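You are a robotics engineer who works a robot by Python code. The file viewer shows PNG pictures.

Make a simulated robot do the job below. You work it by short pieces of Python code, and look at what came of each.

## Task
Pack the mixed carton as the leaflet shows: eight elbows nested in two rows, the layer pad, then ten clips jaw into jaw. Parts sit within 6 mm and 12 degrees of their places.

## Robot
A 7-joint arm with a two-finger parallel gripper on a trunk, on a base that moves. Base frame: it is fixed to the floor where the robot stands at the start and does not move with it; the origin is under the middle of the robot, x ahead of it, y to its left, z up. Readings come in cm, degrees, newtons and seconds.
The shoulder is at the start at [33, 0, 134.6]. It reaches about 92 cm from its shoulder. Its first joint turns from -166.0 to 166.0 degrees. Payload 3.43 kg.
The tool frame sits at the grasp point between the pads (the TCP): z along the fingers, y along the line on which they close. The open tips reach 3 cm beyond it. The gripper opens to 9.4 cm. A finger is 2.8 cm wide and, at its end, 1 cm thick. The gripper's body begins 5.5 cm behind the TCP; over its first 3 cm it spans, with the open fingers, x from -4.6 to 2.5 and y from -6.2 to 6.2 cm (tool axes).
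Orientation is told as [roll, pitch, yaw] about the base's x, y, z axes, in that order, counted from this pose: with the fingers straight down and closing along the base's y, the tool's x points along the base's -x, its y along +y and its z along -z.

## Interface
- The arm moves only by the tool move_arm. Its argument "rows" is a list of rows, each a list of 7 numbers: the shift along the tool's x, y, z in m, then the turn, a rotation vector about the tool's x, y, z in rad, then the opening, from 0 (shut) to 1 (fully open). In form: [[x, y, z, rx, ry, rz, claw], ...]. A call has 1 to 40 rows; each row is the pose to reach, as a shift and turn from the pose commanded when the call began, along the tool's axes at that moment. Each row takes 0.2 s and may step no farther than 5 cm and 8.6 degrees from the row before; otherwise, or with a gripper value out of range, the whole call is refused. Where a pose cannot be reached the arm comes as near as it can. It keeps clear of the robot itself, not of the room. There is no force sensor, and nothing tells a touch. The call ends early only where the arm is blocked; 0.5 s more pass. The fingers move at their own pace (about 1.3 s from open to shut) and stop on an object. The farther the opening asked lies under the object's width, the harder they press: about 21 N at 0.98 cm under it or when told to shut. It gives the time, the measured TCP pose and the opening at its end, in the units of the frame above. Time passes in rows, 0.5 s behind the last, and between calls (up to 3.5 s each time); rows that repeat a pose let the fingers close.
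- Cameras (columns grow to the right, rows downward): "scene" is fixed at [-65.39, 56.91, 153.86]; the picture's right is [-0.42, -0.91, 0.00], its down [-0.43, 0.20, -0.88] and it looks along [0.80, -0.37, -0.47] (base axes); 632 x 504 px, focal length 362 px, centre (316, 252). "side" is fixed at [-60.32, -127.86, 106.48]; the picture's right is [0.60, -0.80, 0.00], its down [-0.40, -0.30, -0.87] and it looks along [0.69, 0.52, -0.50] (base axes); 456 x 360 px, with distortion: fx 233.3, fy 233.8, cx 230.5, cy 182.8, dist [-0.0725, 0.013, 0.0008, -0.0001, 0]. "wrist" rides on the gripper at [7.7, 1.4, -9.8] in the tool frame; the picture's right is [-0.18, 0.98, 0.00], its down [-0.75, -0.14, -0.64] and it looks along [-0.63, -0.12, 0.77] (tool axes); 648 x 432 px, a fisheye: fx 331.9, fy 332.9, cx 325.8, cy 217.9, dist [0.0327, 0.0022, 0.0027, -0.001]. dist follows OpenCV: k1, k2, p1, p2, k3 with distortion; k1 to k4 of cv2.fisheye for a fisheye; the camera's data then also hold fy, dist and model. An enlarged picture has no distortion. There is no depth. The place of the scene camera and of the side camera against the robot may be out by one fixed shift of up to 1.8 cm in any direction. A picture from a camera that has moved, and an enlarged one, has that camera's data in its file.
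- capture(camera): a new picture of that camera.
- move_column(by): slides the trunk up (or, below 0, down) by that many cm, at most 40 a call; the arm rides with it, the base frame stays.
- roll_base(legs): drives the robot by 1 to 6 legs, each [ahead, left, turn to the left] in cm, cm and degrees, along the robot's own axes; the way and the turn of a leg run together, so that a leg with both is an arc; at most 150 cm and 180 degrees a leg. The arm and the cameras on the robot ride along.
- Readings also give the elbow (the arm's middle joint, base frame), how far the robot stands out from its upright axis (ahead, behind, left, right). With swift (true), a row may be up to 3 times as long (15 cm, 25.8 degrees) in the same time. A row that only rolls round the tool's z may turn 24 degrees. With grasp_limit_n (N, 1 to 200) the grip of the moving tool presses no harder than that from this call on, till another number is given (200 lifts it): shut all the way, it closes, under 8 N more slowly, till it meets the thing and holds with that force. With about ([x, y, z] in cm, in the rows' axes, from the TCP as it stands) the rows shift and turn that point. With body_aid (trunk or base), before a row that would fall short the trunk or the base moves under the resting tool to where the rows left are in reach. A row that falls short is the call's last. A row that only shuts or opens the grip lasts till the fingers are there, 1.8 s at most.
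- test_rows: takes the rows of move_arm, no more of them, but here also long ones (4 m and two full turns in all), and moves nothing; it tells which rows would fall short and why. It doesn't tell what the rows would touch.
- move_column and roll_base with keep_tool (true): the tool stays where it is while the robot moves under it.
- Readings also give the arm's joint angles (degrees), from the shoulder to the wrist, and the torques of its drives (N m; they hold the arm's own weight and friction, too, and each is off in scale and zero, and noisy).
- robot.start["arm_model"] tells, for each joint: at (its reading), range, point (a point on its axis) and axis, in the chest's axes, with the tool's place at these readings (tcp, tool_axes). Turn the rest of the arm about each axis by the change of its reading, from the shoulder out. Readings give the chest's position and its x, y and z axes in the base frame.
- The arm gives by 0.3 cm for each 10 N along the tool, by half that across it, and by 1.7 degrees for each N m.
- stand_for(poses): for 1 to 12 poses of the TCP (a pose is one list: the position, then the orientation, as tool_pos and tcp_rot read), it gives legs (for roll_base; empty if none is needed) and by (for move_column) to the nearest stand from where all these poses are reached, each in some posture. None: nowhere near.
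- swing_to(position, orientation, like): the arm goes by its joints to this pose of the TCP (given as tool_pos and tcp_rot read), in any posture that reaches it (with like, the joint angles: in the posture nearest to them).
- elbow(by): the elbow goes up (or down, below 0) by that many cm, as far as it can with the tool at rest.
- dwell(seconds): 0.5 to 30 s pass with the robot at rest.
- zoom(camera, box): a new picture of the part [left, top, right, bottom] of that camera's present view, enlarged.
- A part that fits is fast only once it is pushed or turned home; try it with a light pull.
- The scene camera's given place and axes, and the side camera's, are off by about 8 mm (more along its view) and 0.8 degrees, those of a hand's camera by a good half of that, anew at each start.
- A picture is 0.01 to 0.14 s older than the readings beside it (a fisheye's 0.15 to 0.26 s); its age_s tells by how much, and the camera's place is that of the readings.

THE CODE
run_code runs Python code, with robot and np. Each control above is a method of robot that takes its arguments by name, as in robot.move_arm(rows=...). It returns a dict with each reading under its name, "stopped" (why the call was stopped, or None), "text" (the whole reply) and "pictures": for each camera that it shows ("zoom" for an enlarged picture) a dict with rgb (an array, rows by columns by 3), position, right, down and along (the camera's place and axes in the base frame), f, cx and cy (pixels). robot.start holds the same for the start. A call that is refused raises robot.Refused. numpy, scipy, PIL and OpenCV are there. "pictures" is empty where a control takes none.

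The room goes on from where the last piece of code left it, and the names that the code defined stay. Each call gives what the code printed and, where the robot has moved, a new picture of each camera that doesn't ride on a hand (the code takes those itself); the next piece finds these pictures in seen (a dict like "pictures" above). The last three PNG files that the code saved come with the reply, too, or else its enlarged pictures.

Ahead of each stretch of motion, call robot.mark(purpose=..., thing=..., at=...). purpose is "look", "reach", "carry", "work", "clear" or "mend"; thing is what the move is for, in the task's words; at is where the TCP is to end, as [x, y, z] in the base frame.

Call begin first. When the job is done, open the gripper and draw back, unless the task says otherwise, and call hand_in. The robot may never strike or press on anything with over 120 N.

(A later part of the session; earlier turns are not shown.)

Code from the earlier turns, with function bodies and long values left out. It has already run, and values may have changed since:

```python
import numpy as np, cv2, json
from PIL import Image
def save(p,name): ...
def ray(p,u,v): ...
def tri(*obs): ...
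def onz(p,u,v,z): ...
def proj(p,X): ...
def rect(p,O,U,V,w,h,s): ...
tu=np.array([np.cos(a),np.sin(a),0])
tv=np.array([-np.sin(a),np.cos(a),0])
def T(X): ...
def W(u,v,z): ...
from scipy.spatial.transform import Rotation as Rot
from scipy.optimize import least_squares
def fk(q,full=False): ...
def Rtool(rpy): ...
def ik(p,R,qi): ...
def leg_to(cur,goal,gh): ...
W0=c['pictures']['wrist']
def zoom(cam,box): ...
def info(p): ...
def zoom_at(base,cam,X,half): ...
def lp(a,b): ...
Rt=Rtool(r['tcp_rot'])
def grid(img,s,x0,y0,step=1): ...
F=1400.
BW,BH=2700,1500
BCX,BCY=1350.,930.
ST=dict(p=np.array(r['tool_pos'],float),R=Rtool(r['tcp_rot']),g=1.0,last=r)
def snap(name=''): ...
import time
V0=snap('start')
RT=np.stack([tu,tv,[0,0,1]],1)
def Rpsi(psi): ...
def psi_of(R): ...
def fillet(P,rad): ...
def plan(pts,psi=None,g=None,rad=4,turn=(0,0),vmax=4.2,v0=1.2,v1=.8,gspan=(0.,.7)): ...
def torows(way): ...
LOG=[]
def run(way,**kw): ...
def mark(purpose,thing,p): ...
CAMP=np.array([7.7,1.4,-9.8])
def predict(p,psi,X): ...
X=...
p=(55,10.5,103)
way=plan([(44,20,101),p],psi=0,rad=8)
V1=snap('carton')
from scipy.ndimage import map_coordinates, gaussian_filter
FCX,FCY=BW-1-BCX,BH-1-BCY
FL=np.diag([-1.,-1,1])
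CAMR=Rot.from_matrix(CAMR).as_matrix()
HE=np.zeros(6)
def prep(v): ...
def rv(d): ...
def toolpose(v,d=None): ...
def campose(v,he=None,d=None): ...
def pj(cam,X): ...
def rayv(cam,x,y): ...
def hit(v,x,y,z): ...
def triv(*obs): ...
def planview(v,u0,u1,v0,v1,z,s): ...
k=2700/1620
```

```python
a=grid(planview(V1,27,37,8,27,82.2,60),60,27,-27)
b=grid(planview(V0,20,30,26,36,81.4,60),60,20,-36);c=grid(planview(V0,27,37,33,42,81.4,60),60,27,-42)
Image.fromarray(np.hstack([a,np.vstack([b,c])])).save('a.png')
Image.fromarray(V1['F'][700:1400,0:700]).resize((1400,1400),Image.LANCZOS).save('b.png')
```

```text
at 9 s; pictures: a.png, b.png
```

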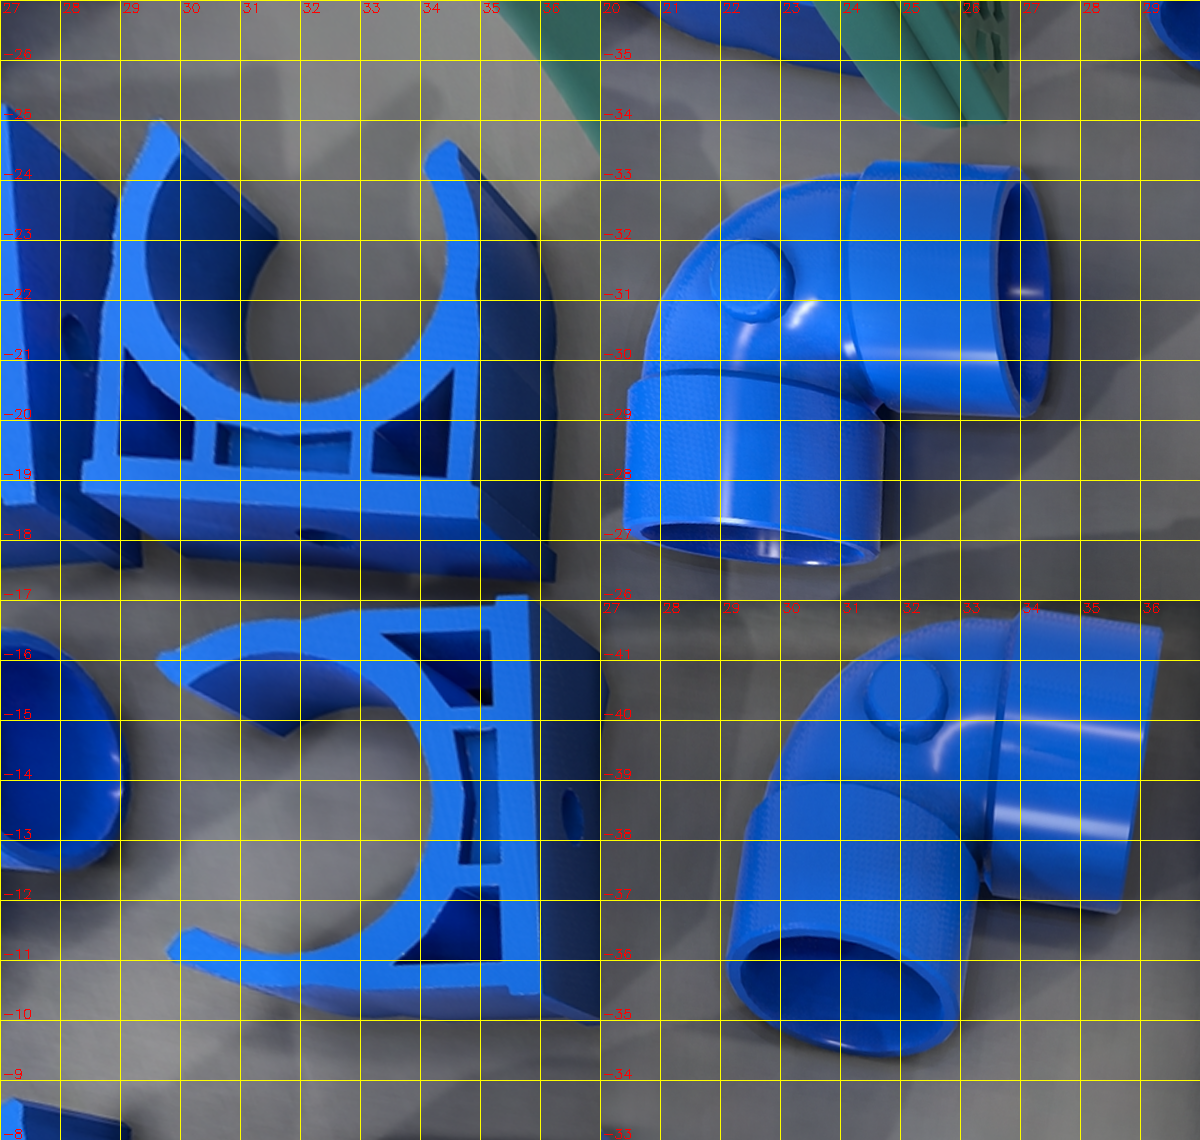

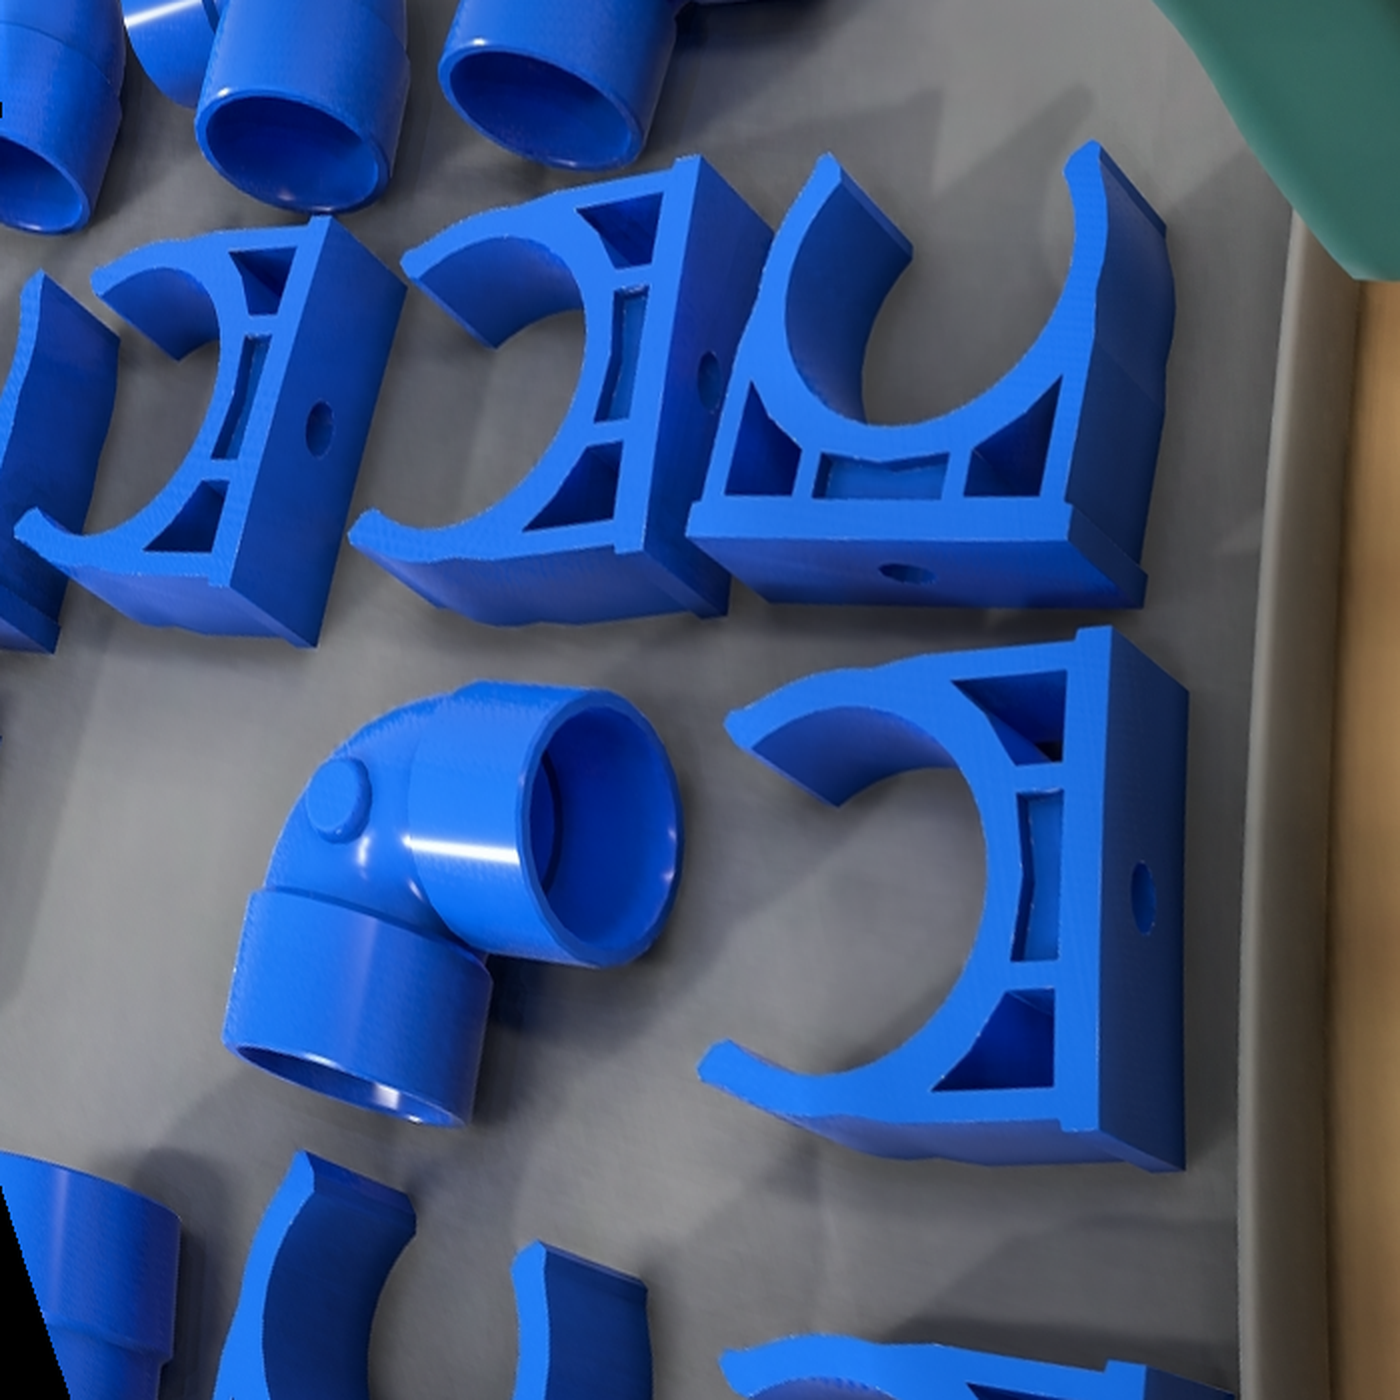

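```python
SH=dict(Rs=1.97,a=4.35,s0=2.0,rb=1.8,Ri=1.62,hb=1.95,cs=1.0,ch=2.5,ca=10.35,cb=8.9,ct=.3,cH=6.3,pa=10.2,pb=8.75,pt=.3,rt=.28,rH=2.1,ztray=79.6)
def arc(r,a0,a1,n): t=np.radians(np.linspace(a0,a1,n));return [(r*np.cos(x),r*np.sin(x)) for x in t]
half=[(0,-4.2),(3.3,-4.2),(3.3,-3.65),(3.14,-3.65),(3.14,-1.1),(3.0,-.3)]+arc(3.03,0,24,5)+[(2.57,1.91),(2.35,2.04),(1.98,1.65),(2.1,1.45)]+arc(2.51,28,-90,18)
CP=np.array(half+[(-x,y) for x,y in half[::-1][1:-1]])
WIN=np.array([(2.78,-3.62),(1.47,-3.62),(1.47,-2.85),(2.2,-2.35),(2.78,-1.74)])
def samp(poly,step,closed=True,trim=.08):
    P=[];D=[];n=len(poly)
    for i in range(n if closed else n-1):
        a,b=np.array(poly[i],float),np.array(poly[(i+1)%n],float);L=np.linalg.norm(b-a);m=max(1,int(round(L/step)))
        for t in (np.arange(m)+.5)/m: P.append(a+(b-a)*t);D.append((b-a)/L)
    return np.array(P),np.array(D)
CPs,CPd=samp(CP,.25);w1,w1d=samp(WIN[[4,0,1,2]],.3,False)
CWs=np.vstack([w1,w1*[-1,1]]);CWd=np.vstack([w1d,w1d*[-1,1]])
_m=np.zeros((500,500),np.uint8);cv2.fillPoly(_m,[np.round((CP+5)*50*16).astype(np.int32)],1,shift=4)
CSD=(cv2.distanceTransform(1-_m,cv2.DIST_L2,5)-cv2.distanceTransform(_m,cv2.DIST_L2,5))/50
def sbox(P,c,h):
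    q=np.abs(P-np.array(c))-np.array(h);return np.linalg.norm(np.maximum(q,0),axis=-1)+np.minimum(q.max(-1),0)
def ext(d1,d2): return np.hypot(np.maximum(d1,0),np.maximum(d2,0))+np.minimum(np.maximum(d1,d2),0)
def sdf(kind,P,S):
    x,y,z=P[...,0],P[...,1],P[...,2]
    if kind=='E':   # origin: axes' crossing, z=0 at the axes; x: the way the mouths point (bisector)
        xa,ya=(x+np.abs(y))/2**.5,(x-np.abs(y))/2**.5;c=S['s0'];rr=np.hypot(ya,z)
        d1=ext(np.abs(rr-(S['Rs']+S['Ri'])/2)-(S['Rs']-S['Ri'])/2,np.abs(xa-(S['a']+c)/2)-(S['a']-c)/2)
        d2=ext(np.hypot(np.hypot(xa-c,ya-c)-c,z)-S['rb'],xa-c)
        return np.minimum(d1,d2)
    if kind=='C':   # origin: ring centre on the underside; y to the opening
        s=S['cs'];xc,yc=np.clip(x/s,-4.95,4.95),np.clip(y/s,-4.95,4.95)
        d=map_coordinates(CSD,[(yc+5)*50,(xc+5)*50],order=1)+np.hypot(x/s-xc,y/s-yc)
        return ext(d*s,np.abs(z-S['ch']/2)-S['ch']/2)
    if kind=='B':   # carton: origin in the middle of the floor
        return np.maximum(sbox(P,[0,0,(S['cH']-.3)/2],[S['ca']+S['ct'],S['cb']+S['ct'],(S['cH']+.3)/2]),-sbox(P,[0,0,20],[S['ca'],S['cb'],20]))
    if kind=='P':   # pad: origin in the middle of the upper face
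        return np.minimum(sbox(P,[0,0,-S['pt']/2],[S['pa'],S['pb'],S['pt']/2]),sbox(P,[0,0,S['rH']/2],[S['pa'],S['rt'],S['rH']/2]))
def gsdf(P,gap,occl=False):
    Q=P.copy();Q[...,1]=np.abs(Q[...,1]);h=gap/2
    d=np.minimum(sbox(Q,[0,h+.5,1.6],[1.4,.5,1.4]),sbox(Q,[0,h+.75,-2.6],[1.4,.75,2.9]))
    d=np.minimum(d,sbox(Q,[-1.05,0,-8],[3.55,6.2,2.5]))
    if occl: d=np.minimum(np.minimum(d,sbox(Q,[0,h+.6,-2.6],[1.45,1.05,3.0])),sbox(Q,[0,0,-6],[2.4,6.2,1.1]))-.2
    return d
def lines(segs,n):
    P=[];D=[]
    for (a,b),m in zip(segs,n):
        a,b=np.array(a,float),np.array(b,float);t=((np.arange(m)+1)/(m+1))[:,None];P.append(a+(b-a)*t);D.append(np.tile((b-a)/np.linalg.norm(b-a),(m,1)))
    return np.vstack(P),np.vstack(D)
def boxloop(a,b,z): 
    c=[(-a,-b,z),(a,-b,z),(a,b,z),(-a,b,z)];return [(c[i],c[(i+1)%4]) for i in range(4)]
EA=np.array([[1,1,0],[1,-1,0],[0,0,2**.5]])/2**.5
def edges(kind,S,c):
    if kind=='E':
        P=[];D=[];t=np.linspace(0,2*np.pi,40,endpoint=False)
        for sg in (1,-1):
            M=EA*[1,sg,1];cl=M@c   # rows: socket axis, lateral, up
            for rad,xx in ((S['Rs']-.02,S['a']),(S['Ri'],S['a']),(S['Rs']-.02,S['s0']+.02)):
                P.append(np.c_[np.full(40,xx),rad*np.cos(t),rad*np.sin(t)]@M);D.append(np.c_[0*t,-np.sin(t),np.cos(t)]@M)
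            ph=np.arctan2(cl[2],cl[1]);dl=np.arccos(min(1.97/np.hypot(cl[1],cl[2]),1))
            for f in (ph+dl,ph-dl):
                xs=np.linspace(S['s0']+.2,S['a']-.2,10);P.append(np.c_[xs,np.full(10,S['Rs']*np.cos(f)),np.full(10,S['Rs']*np.sin(f))]@M);D.append(np.tile(M[0],(10,1)))
        th=np.radians(np.linspace(-40,40,24));e=np.c_[-np.cos(th),np.sin(th),0*th];tg=np.c_[np.sin(th),np.cos(th),0*th]
        cen=np.array([S['s0']*2**.5,0,0])+S['s0']*e;w=c-(np.array([2*2**.5,0,0])+2*e);wa,wz=(w*e).sum(1),w[:,2]
        f=np.arctan2(wz,wa)-np.arccos(np.minimum(1.8/np.hypot(wa,wz),1))
        P.append(cen+S['rb']*(np.cos(f)[:,None]*e+np.sin(f)[:,None]*[0,0,1]));D.append(tg)
        return np.vstack(P),np.vstack(D)
    if kind=='C':
        s=S['cs'];Q=np.vstack([CPs,CWs]);Dq=np.vstack([CPd,CWd])
        P=[np.c_[Q*s,np.full(len(Q),S['ch'])],np.c_[CPs*s,np.zeros(len(CPs))]];D=[np.c_[Dq,0*Q[:,0]],np.c_[CPd,0*CPs[:,0]]]
        p,d=lines([((x*s,y*s,0),(x*s,y*s,S['ch'])) for x,y in [(3.3,-4.2),(-3.3,-4.2)]],[6,6])
        return np.vstack(P+[p]),np.vstack(D+[d])
    if kind=='B':
        a,b,t,H=S['ca'],S['cb'],S['ct'],S['cH']
        sg=boxloop(a+t,b+t,H)+boxloop(a,b,H)+boxloop(a,b,0)+[((x*a,y*b,0),(x*a,y*b,H)) for x in(1,-1) for y in (1,-1)]
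        return lines(sg,[40]*8+[25]*4+[10]*4)
    if kind=='P':
        a,b=S['pa'],S['pb']
        sg=boxloop(a,b,0)+boxloop(a,S['rt'],S['rH'])+boxloop(a,S['rt'],0)
        return lines(sg,[30]*4+[30,2,30,2]*2)
def opose(o,v=None,par=None,d=None):
    q=o['q'] if par is None else par
    R=rv([0,0,q[3]])@rv([q[4],q[5],0]);p=np.array(q[:3],float)
    if o.get('held'):
        tp,tR=toolpose(v,d);M=tR@TM.T;return tp+M@p,M@R
    return p,R
TM=RT.T@Rpsi(0)   # tool axes in the table frame at psi=0
def associate(v,o,others,w,S=None,thr=4.):
    S=S or SH;cam=campose(v);p,R=opose(o,v);cl=R.T@(cam[0]-p)
    P,D=edges(o['k'],S,cl);X=P@R.T+p;Dw=D@R.T
    dv=cam[0]-X;dist=np.linalg.norm(dv,axis=1);dv/=dist[:,None]
    ts=np.r_[np.arange(.15,3,.1),np.arange(3,12,.2)];Y=X[:,None]+dv[:,None]*ts[None,:,None]
    ok=sdf(o['k'],(Y-p)@R,S).min(1)>-.035
    for oo in others:
        if oo is o: continue
        p2,R2=opose(oo,v)
        if oo['k'] in 'EC' and np.linalg.norm(p2-p)>(14 if o['k'] in 'EC' else 25): continue
        ok&=sdf(oo['k'],(Y[:,2:]-p2)@R2,S).min(1)>.03
    tp,tR=toolpose(v);Y=X[:,None]+dv[:,None]*(dist[:,None]*np.linspace(.0,.9,90))[...,None]
    ok&=gsdf((Y-tp)@tR,v['read']['finger_gap'],True).min(1)>0
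    x=pj(cam,X);tg=pj(cam,X+.02*Dw)-x;ln=np.linalg.norm(tg,axis=1);tg/=ln[:,None]+1e-9;n=np.c_[-tg[:,1],tg[:,0]]
    ok&=(x[:,0]>40)&(x[:,0]<BW-40)&(x[:,1]>30)&(x[:,1]<BH-25)&(ln>.02*F/dist*.25)
    if 'valid' in v: ok&=v['valid'][np.clip(x[:,1],0,BH-1).astype(int),np.clip(x[:,0],0,BW-1).astype(int)]
    idx=np.where(ok)[0]
    if len(idx)==0: return None
    s=np.arange(-w-1,w+1.01,.5);Q=x[idx,None,None]+n[idx,None,None]*s[None,:,None,None]+tg[idx,None,None]*np.array([-3,-1.5,0,1.5,3])[None,None,:,None]
    Q=Q.reshape(len(idx),-1,2).astype(np.float32)
    I=cv2.remap(v['S'],Q[...,0],Q[...,1],cv2.INTER_LINEAR).reshape(len(idx),len(s),5,3).mean(2)
    G=np.linalg.norm(I[:,2:]-I[:,:-2],axis=-1);s=s[1:-1]
    pk=(G[:,1:-1]>=G[:,2:])&(G[:,1:-1]>=G[:,:-2]);sc_=np.where(pk,np.minimum(G[:,1:-1],25)*np.exp(-.5*(s[1:-1]/(w*.8))**2),0)
    j=sc_.argmax(1)+1;ar=np.arange(len(idx));g0,gm,gp=G[ar,j],G[ar,j-1],G[ar,j+1]
    off=s[j]+.5*np.clip(.5*(gm-gp)/np.minimum(gm-2*g0+gp,-1e-6),-.5,.5);good=(g0>thr)&(sc_.max(1)>0)
    idx=idx[good]
    return dict(v=v,o=o,cl=cl,idx=idx,n=n[idx],x=x[idx]+n[idx]*off[good,None],wt=np.sqrt(np.minimum(g0[good],20)/20),nvis=ok.sum(),allx=x[ok])
def fit(pairs,scene,free,shape=(),he=False,dviews=(),ws=(16,10,6,4,3),prior=None,verbose=True,sd=(.06,.08)):
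    """pairs: (view,obj); free: {obj name: indices of q}; scene: view name -> list of objects"""
    global HE
    objs={o['n']:o for v,o in pairs};fr=[(objs[n],list(ix)) for n,ix in free.items()]
    for w in ws:
        As=[associate(v,o,scene(v) if callable(scene) else scene,w) for v,o in pairs];As=[A for A in As if A is not None and len(A['idx'])>3]
        x0=np.concatenate([np.array(o['q'])[ix] for o,ix in fr]+[[SH[k] for k in shape]]+[HE if he else []]+[v['d'] for v in dviews])
        def unpack(x):
            i=0;Qs={}
            for o,ix in fr: q=np.array(o['q'],float);q[ix]=x[i:i+len(ix)];i+=len(ix);Qs[o['n']]=q
            S=dict(SH)
            for k in shape: S[k]=x[i];i+=1
            h=HE
            if he: h=x[i:i+6];i+=6
            Ds={}
            for v in dviews: Ds[v['name']]=x[i:i+6];i+=6
            for n,o in objs.items():
                if o.get('on')=='tray':
                    q=Qs.get(n,np.array(o['q'],float));q[2]=S['ztray']+(S['Rs'] if o['k']=='E' else 0);Qs[n]=q
            return Qs,S,h,Ds
        cache={}
        def res(x,split=False):
            Qs,S,h,Ds=unpack(x);out=[];sk=tuple(S.values())
            for i,A in enumerate(As):
                v,o=A['v'],A['o'];d=Ds.get(v['name'],v['d']);q=Qs.get(o['n'],o['q']);key=(i,sk,tuple(h),tuple(d),tuple(q))
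                if key not in cache:
                    if (i,sk) not in cache: cache[i,sk]=edges(o['k'],S,A['cl'])[0][A['idx']]
                    p,R=opose(o,v,q,d);e=((pj(campose(v,h,d),cache[i,sk]@R.T+p)-A['x'])*A['n']).sum(1)
                    cache[key]=e
                e=cache[key]
                if split: out.append(e)
                else: k=max(w/4,1.);out.append(A['wt']*np.sign(e)*k*np.sqrt(np.log1p((e/k)**2))/2.5)
            if split: return out
            if he: out.append(h/np.r_[[.4]*3,[.5]*3])
            for n,d in Ds.items(): out.append(d/np.r_[[sd[0]]*3,[sd[1]]*3])
            if prior: out.append(prior(Qs,S,h,Ds))
            out.append((x-x0)*.05)
            return np.concatenate(out)
        sol=least_squares(res,x0,max_nfev=15,diff_step=None)
        E=res(sol.x,True);Qs,S,h,Ds=unpack(sol.x)
        for n,q in Qs.items(): objs[n]['q']=q
        SH.update(S);HE=np.array(h)
        for v in dviews: v['d']=np.array(Ds[v['name']])
    if verbose:
        for A,e in zip(As,E): print(A['v']['name'],A['o']['n'],'n',len(e),'/',A['nvis'],'med px %.2f'%np.median(np.abs(e)),np.array(A['o']['q']).round(2))
        if shape: print({k:round(float(SH[k]),3) for k in shape})
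        if he: print('HE',HE)
        for v in dviews: print(v['name'],v['d'])
    return As
def overlay(v,objs,scene=None,crop=None,scale=.6):
    im=v['F'].copy()
    for o in objs:
        A=associate(v,o,scene or objs,3)
        if A is None: continue
        for x in A['allx']: cv2.circle(im,(int(round(x[0]*16)),int(round(x[1]*16))),int(16*max(1,1.1/scale)),(255,255,0),-1,cv2.LINE_AA,4)
        x=A['allx'].mean(0);cv2.putText(im,o['n'],(int(x[0]),int(x[1])),0,1,(255,0,0),2)
    if crop: im=im[crop[1]:crop[3],crop[0]:crop[2]]
    return cv2.resize(im,None,fx=scale,fy=scale,interpolation=cv2.INTER_AREA if scale<1 else cv2.INTER_CUBIC)
def show(im,name='a.png'): Image.fromarray(im).save(name)
O={}
def add(n,k,x,y,yaw,z=None,on='tray'):
    z=SH['ztray']+(SH['Rs'] if k=='E' else 0) if z is None else z
    O[n]=dict(n=n,k=k,q=np.array([x,y,z,yaw,0,0],float),on=on)
add('B','B',57.1,16.6,2.,81.1,None)
add('e1','E',31.6,39.7,-53);add('e2','E',22.6,31.2,-47);add('c1','C',31.9,22.8,-4.5);add('c2','C',31.7,13.6,92)
show(overlay(V0,list(O.values())));show(overlay(V1,list(O.values())),'b.png')
show(np.hstack([grid(planview(V0,0,38,0,44,82,20),20,0,-44,2),grid(planview(V1,0,38,0,44,82,20),20,0,-44,2)]),'c.png')
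```

```text
at 9 s; pictures: a.png, b.png, c.png
```

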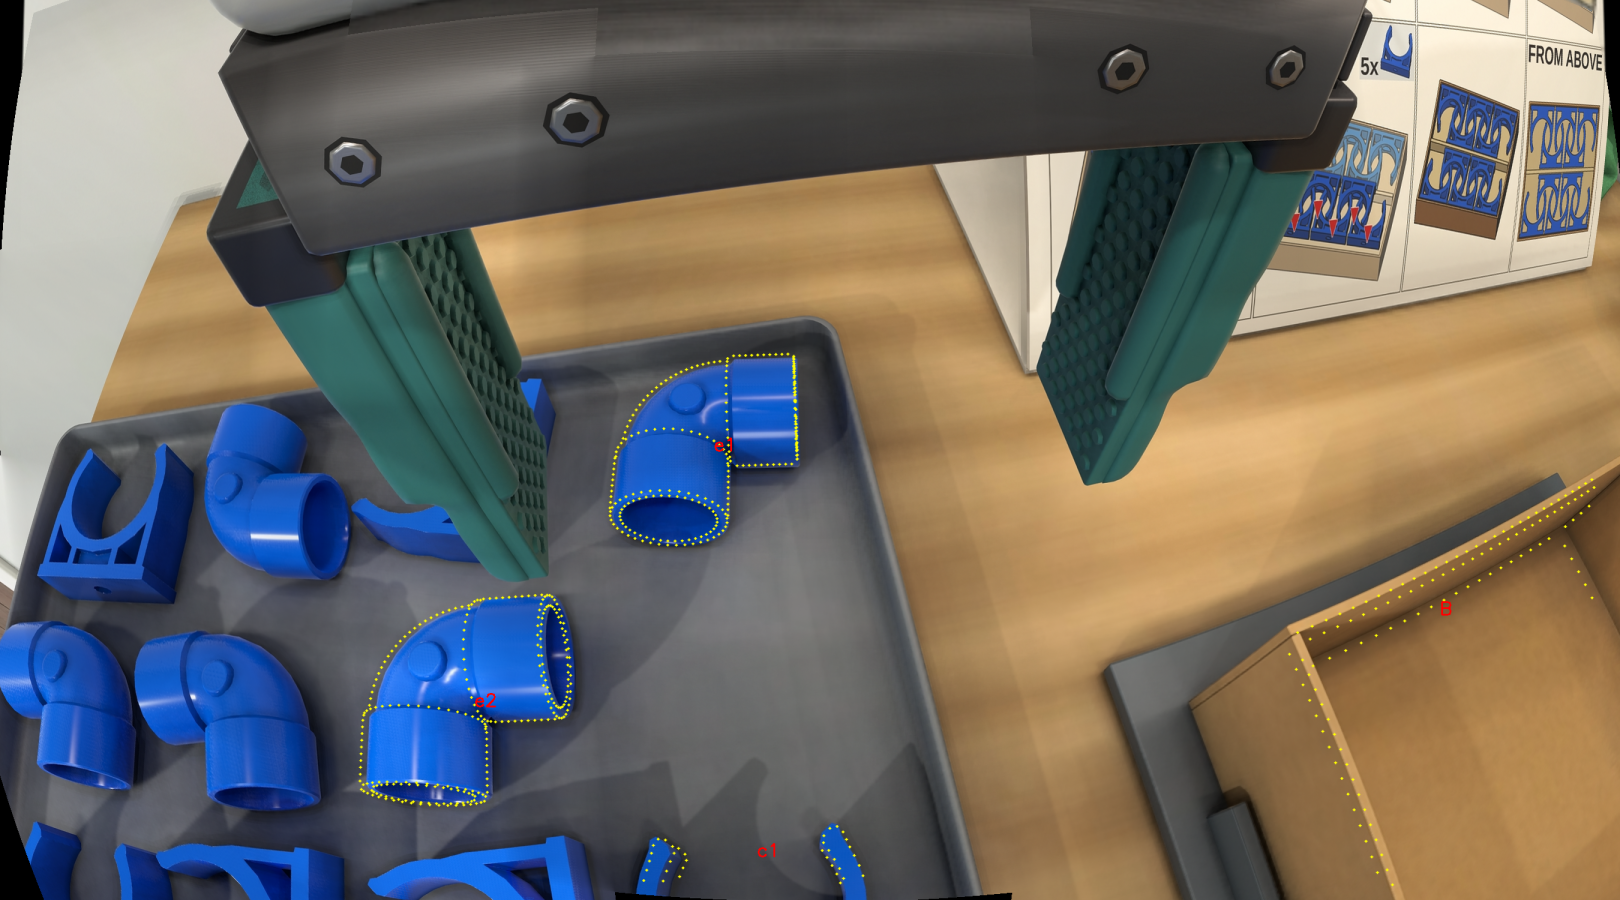

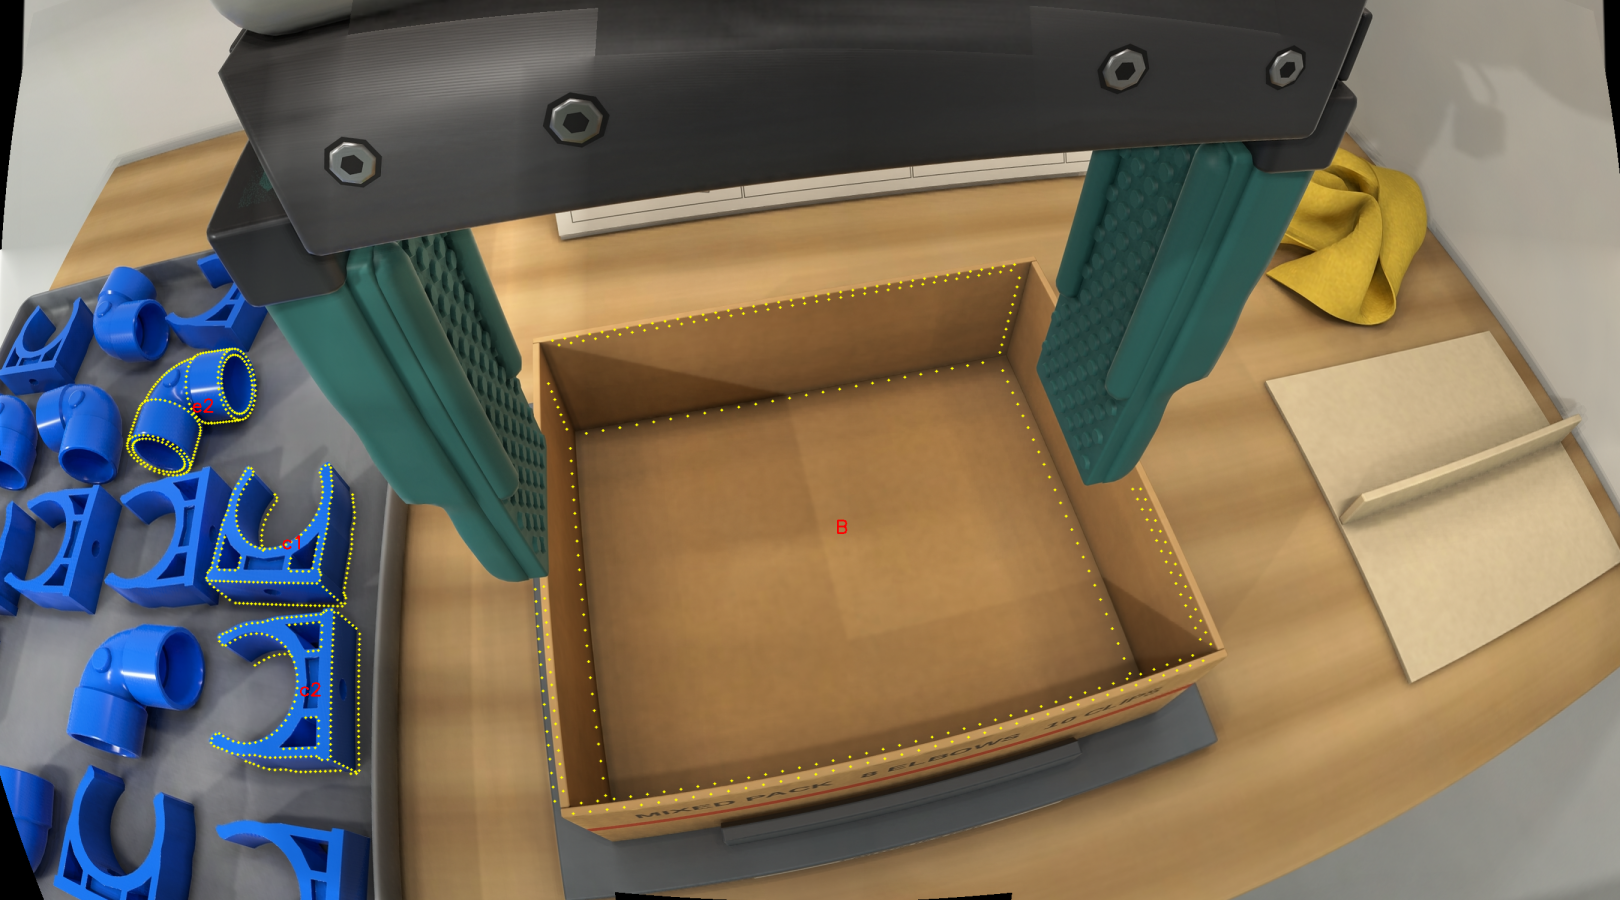

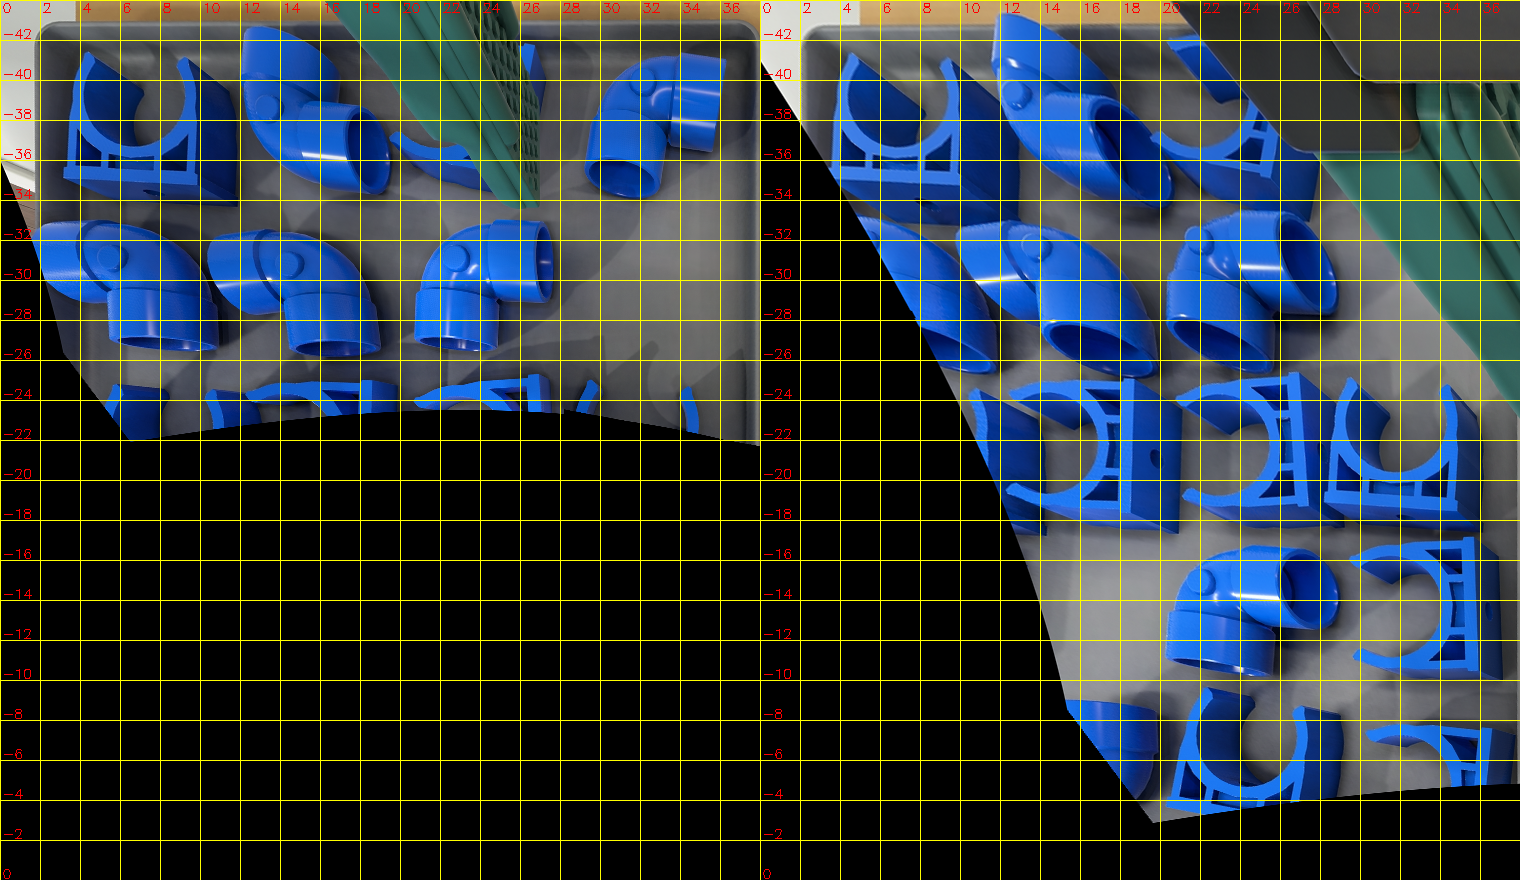

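```python
for v in (V0,V1): v['valid']=cv2.erode((v['F'].max(-1)>3).astype(np.uint8),np.ones((41,41),np.uint8))>0
Cn=np.array([hit(V1,q[0]*k,q[1]*k,87.45) for q in [(533,342),(1036,259),(1227,654),(561,810)]]);print(Cn,Cn.mean(0),np.linalg.norm(Cn-np.roll(Cn,1,0),axis=1))
O['B']['q'][:2]=Cn.mean(0)[:2];SH['ca']=(np.linalg.norm(Cn[0]-Cn[1])+np.linalg.norm(Cn[2]-Cn[3]))/4-.3;SH['cb']=(np.linalg.norm(Cn[0]-Cn[3])+np.linalg.norm(Cn[2]-Cn[1]))/4-.3
add('e3','E',14.6,37.2,43);add('e4','E',16.1,30.9,-131);add('e5','E',7.6,31.1,-135);add('e6','E',23,14.8,-47)
add('c3','C',6.7,39.1,-3);add('c4','C',22.9,21.7,95);add('c5','C',14.4,21.7,90);add('c6','C',21.8,38.8,85);add('c7','C',24.3,7.1,-4);add('c8','C',32.3,4.6,87);add('c9','C',8.2,22.5,-4)
ALL=lambda v=None:list(O.values())
t=time.time()
for n in ['e1','e2','e3','e4','e5','e6','c1','c2','c3','c4','c5','c7']:
    fit([(V0,O[n]),(V1,O[n])],ALL,{n:[0,1,3]},ws=(20,14,8,5))
fit([(V1,O['B'])],ALL,{'B':[0,1,3]},shape=('ca','cb','cH'),ws=(5,4,3))
print(time.time()-t)
show(overlay(V0,ALL()));show(overlay(V1,ALL()),'b.png')
```

```text
[[46.375 25.471 87.45 ]
 [67.971 26.249 87.45 ]
 [68.474  7.687 87.45 ]
 [46.951  7.174 87.45 ]] [57.443 16.645 87.45 ] [18.306 21.611 18.569 21.529]
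start e1 n 245 / 246 med px 0.95 [ 31.69  39.56  81.57 -53.57   0.     0.  ]
start e2 n 252 / 252 med px 1.56 [ 22.83  31.21  81.57 -47.29   0.     0.  ]
carton e2 n 258 / 263 med px 1.22 [ 22.83  31.21  81.57 -47.29   0.     0.  ]
start e3 n 189 / 196 med px 1.52 [13.96 37.16 81.57 38.67  0.    0.  ]
carton e3 n 172 / 179 med px 1.53 [13.96 37.16 81.57 38.67  0.    0.  ]
start e4 n 199 / 201 med px 1.93 [  16.01   30.94   81.57 -127.37    0.      0.  ]
carton e4 n 177 / 187 med px 1.15 [  16.01   30.94   81.57 -127.37    0.      0.  ]
start e5 n 168 / 170 med px 0.97 [   7.65   31.22   81.57 -131.59    0.      0.  ]
carton e5 n 33 / 33 med px 1.51 [   7.65   31.22   81.57 -131.59    0.      0.  ]
carton e6 n 248 / 251 med px 1.65 [ 22.93  15.08  81.57 -50.19   0.     0.  ]
start c1 n 36 / 37 med px 1.86 [31.85 22.85 79.6  -3.81  0.    0.  ]
carton c1 n 214 / 218 med px 1.00 [31.85 22.85 79.6  -3.81  0.    0.  ]
carton c2 n 212 / 212 med px 1.00 [31.63 13.66 79.6  92.    0.    0.  ]
start c3 n 208 / 218 med px 1.06 [ 6.81 39.11 79.6  -3.1   0.    0.  ]
carton c3 n 125 / 126 med px 2.05 [ 6.81 39.11 79.6  -3.1   0.    0.  ]
start c4 n 59 / 61 med px 1.56 [23.03 21.72 79.6  94.13  0.    0.  ]
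carton c4 n 186 / 189 med px 0.90 [23.03 21.72 79.6  94.13  0.    0.  ]
start c5 n 59 / 66 med px 1.37 [14.47 21.84 79.6  88.02  0.    0.  ]
carton c5 n 190 / 190 med px 0.93 [14.47 21.84 79.6  88.02  0.    0.  ]
carton c7 n 122 / 127 med px 0.32 [ 24.4    7.18  79.6  -10.9    0.     0.  ]
carton B n 182 / 313 med px 0.59 [57.43 16.57 81.1   1.76  0.    0.  ]
{'ca': 10.462, 'cb': 8.873, 'cH': 6.412}
7.708266735076904
at 9 s; pictures: a.png, b.png
```

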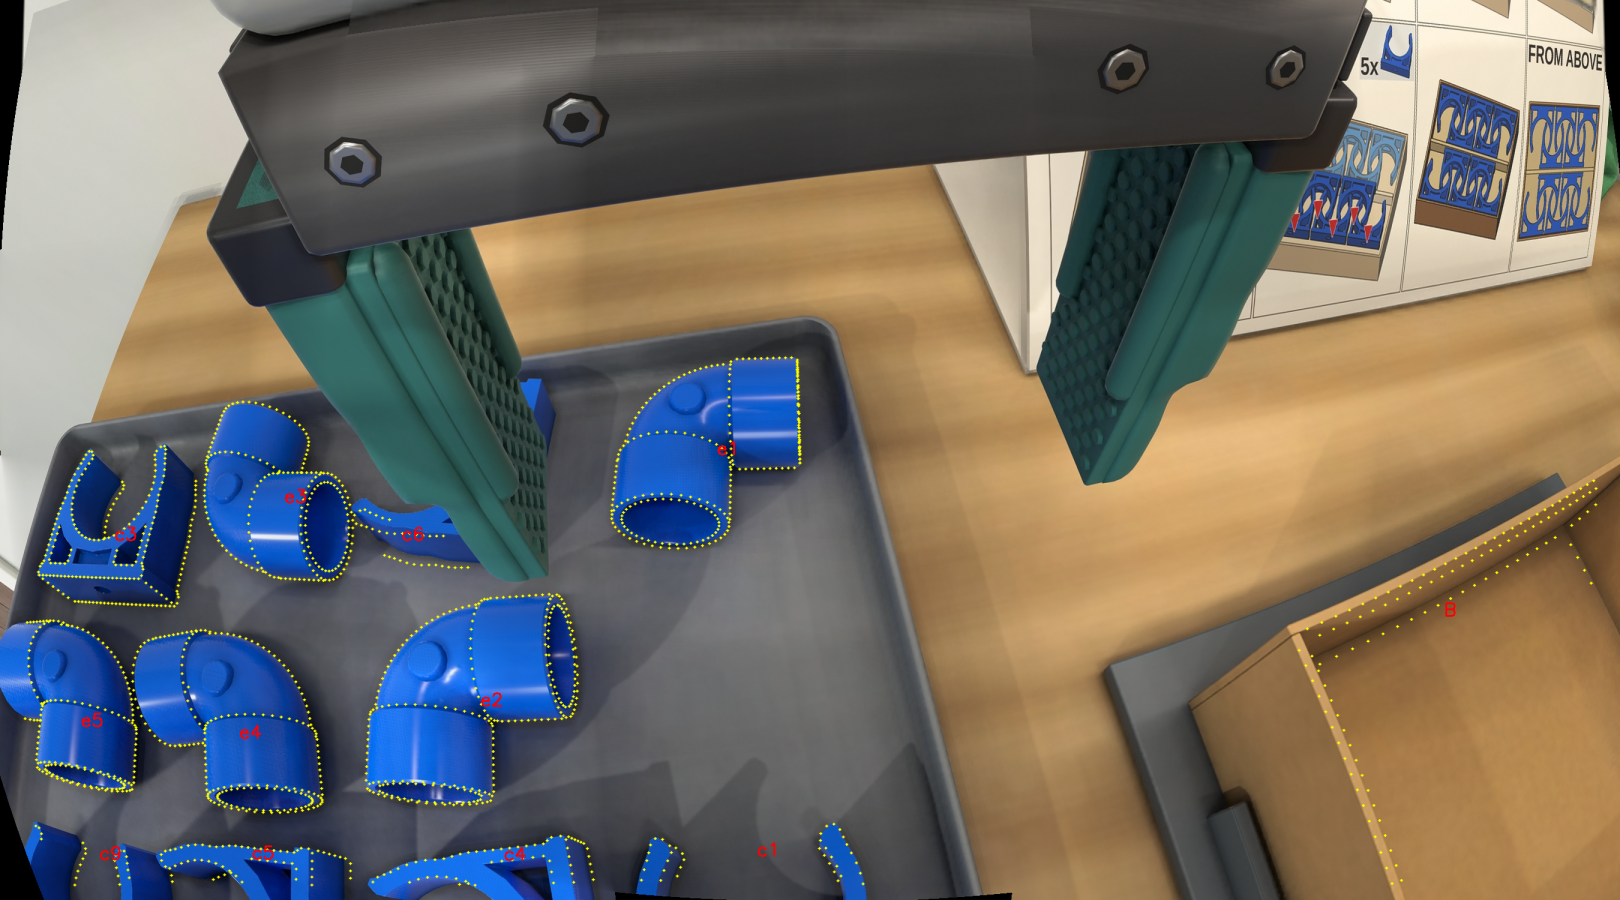

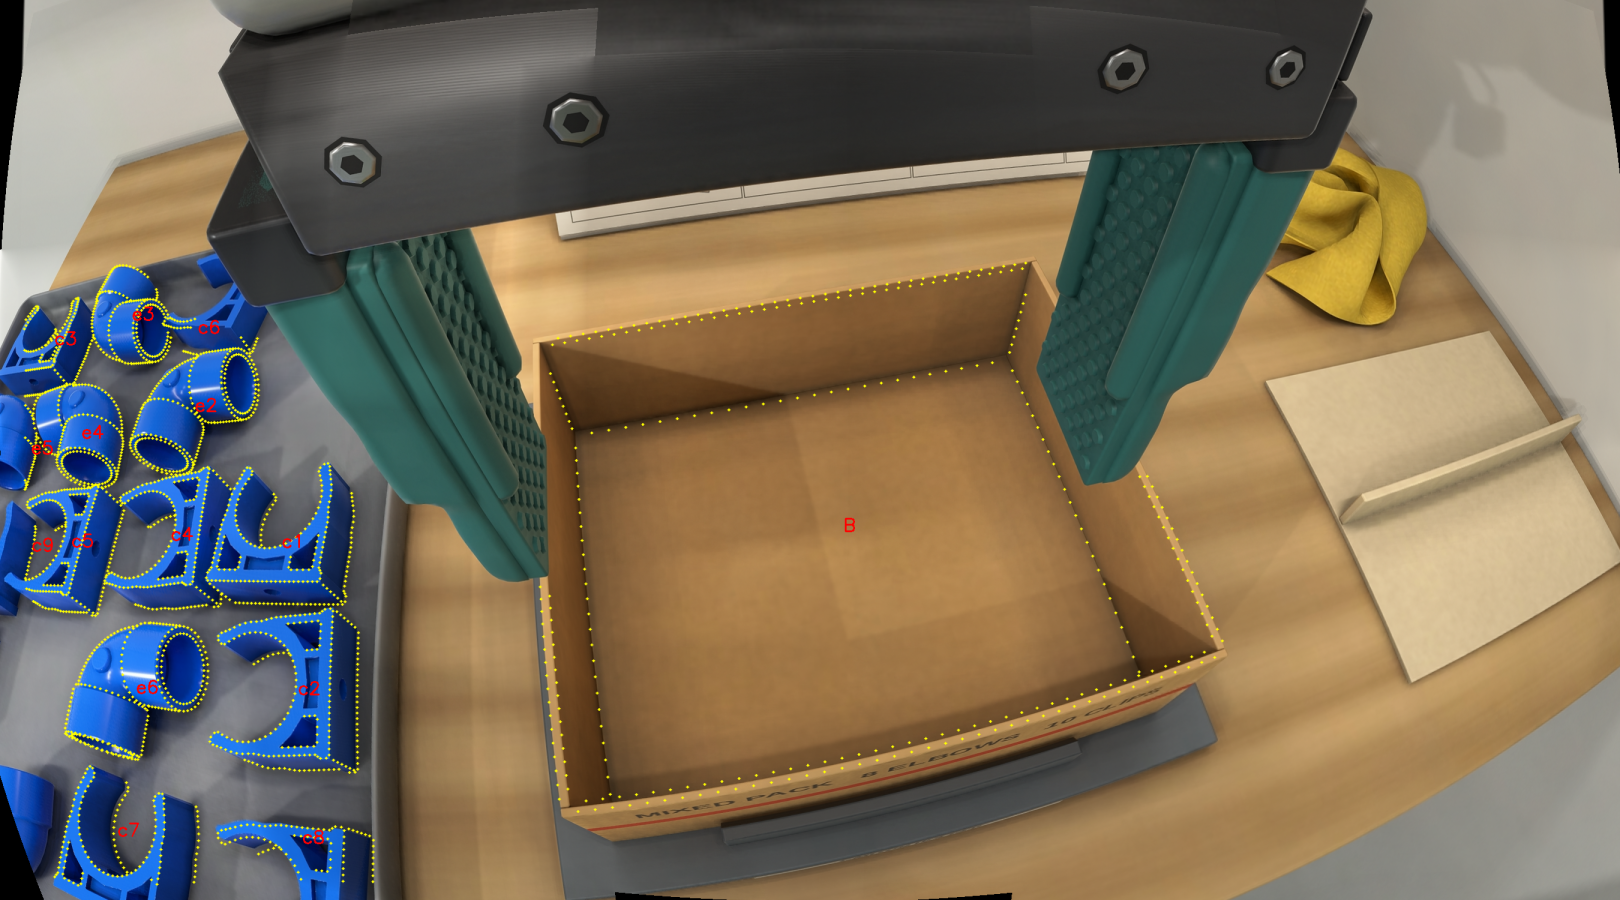

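```python
names=['e1','e2','e3','e4','e5','e6','c1','c2','c3','c4','c5','c7']
k=2700/1620
CORN=[(V1,533*k,342*k,(-1,1,1,1)),(V1,1036*k,259*k,(1,1,1,1)),(V1,1227*k,654*k,(1,-1,1,1)),(V1,561*k,810*k,(-1,-1,1,1)),(V1,577*k,431*k,(-1,1,0,0)),(V1,1007*k,355*k,(1,1,0,0)),(V0,1290*k,628*k,(-1,1,1,1)),(V0,1566*k,523*k,(1,1,0,0))]
def cornprior(Qs,S,h,Ds):
    out=[]
    for v,x,y,(sx,sy,ou,top) in CORN:
        p,R=opose(O['B'],v,Qs.get('B'));X=p+R@[sx*(S['ca']+ou*S['ct']),sy*(S['cb']+ou*S['ct']),top*S['cH']]
        out.append((pj(campose(v,h,Ds.get(v['name'])),X)-[x,y])/2)
    return np.concatenate(out)
pairs=[(v,O[n]) for n in names for v in (V0,V1)]
free={n:[0,1,3] for n in names};free['B']=[0,1,2,3]
t=time.time()
_=fit(pairs+[(V0,dict(O['B'],n='dummy',q=O['B']['q']+[0,0,50,0,0,0]))][:0],ALL,{n:[0,1,3] for n in names},shape=('Rs','a','s0','rb','Ri','cs','ch','ztray'),he=True,dviews=(V0,V1),ws=(6,4,3))
print(time.time()-t)
def f(x):
    S=dict(SH,ca=x[4],cb=x[5],cH=x[6]);return cornprior({'B':np.r_[x[:4],0,0]},S,HE,{})
s=least_squares(f,np.r_[O['B']['q'][:4],SH['ca'],SH['cb'],SH['cH']]);print(s.x,s.fun*2)
O['B']['q'][:4]=s.x[:4];SH.update(ca=s.x[4],cb=s.x[5],cH=s.x[6])
show(overlay(V0,ALL(),crop=(0,500,1500,1500),scale=1));show(overlay(V1,ALL(),crop=(800,400,2200,1450),scale=1),'b.png')
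```

```text
start e1 n 245 / 247 med px 0.19 [ 31.64  39.1   81.92 -53.76   0.     0.  ]
start e2 n 250 / 257 med px 0.42 [ 22.9   30.9   81.92 -47.39   0.     0.  ]
carton e2 n 250 / 264 med px 0.36 [ 22.9   30.9   81.92 -47.39   0.     0.  ]
start e3 n 191 / 197 med px 0.40 [14.15 36.74 81.92 38.92  0.    0.  ]
carton e3 n 179 / 187 med px 0.35 [14.15 36.74 81.92 38.92  0.    0.  ]
start e4 n 193 / 199 med px 0.46 [  16.18   30.64   81.92 -127.84    0.      0.  ]
carton e4 n 177 / 187 med px 0.34 [  16.18   30.64   81.92 -127.84    0.      0.  ]
start e5 n 165 / 167 med px 0.39 [   7.96   30.91   81.92 -132.52    0.      0.  ]
carton e5 n 41 / 41 med px 0.34 [   7.96   30.91   81.92 -132.52    0.      0.  ]
carton e6 n 246 / 251 med px 0.34 [ 22.95  14.79  81.92 -49.49   0.     0.  ]
start c1 n 37 / 37 med px 0.74 [31.74 22.68 80.01 -3.93  0.    0.  ]
carton c1 n 218 / 219 med px 0.27 [31.74 22.68 80.01 -3.93  0.    0.  ]
carton c2 n 212 / 212 med px 0.30 [31.48 13.5  80.01 91.92  0.    0.  ]
start c3 n 218 / 219 med px 0.24 [ 6.91 38.88 80.01 -3.05  0.    0.  ]
carton c3 n 133 / 136 med px 0.15 [ 6.91 38.88 80.01 -3.05  0.    0.  ]
start c4 n 59 / 60 med px 0.36 [22.91 21.54 80.01 93.94  0.    0.  ]
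carton c4 n 191 / 192 med px 0.30 [22.91 21.54 80.01 93.94  0.    0.  ]
start c5 n 66 / 66 med px 0.42 [14.32 21.65 80.01 88.14  0.    0.  ]
carton c5 n 192 / 192 med px 0.21 [14.32 21.65 80.01 88.14  0.    0.  ]
carton c7 n 130 / 130 med px 0.21 [ 24.22   7.06  80.01 -11.08   0.     0.  ]
{'Rs': 1.912, 'a': 4.238, 's0': 2.04, 'rb': 1.762, 'Ri': 1.663, 'cs': 1.007, 'ch': 2.254, 'ztray': 80.005}
HE [-0.006  0.006 -0.    -0.251  0.277 -0.04 ]
start [ 0.012 -0.01  -0.064 -0.021 -0.015  0.009]
carton [-0.012  0.01   0.064  0.014  0.021 -0.008]
14.459228277206421
[57.297 16.574 81.181  1.62  10.463  8.931  6.237] [ 2.417 -3.73   0.316 -0.743 -1.787 -2.209  0.987  2.33  -2.434 -1.391  2.009 -0.931 -1.28   1.048  0.332  4.633]
at 9 s; pictures: a.png, b.png
```

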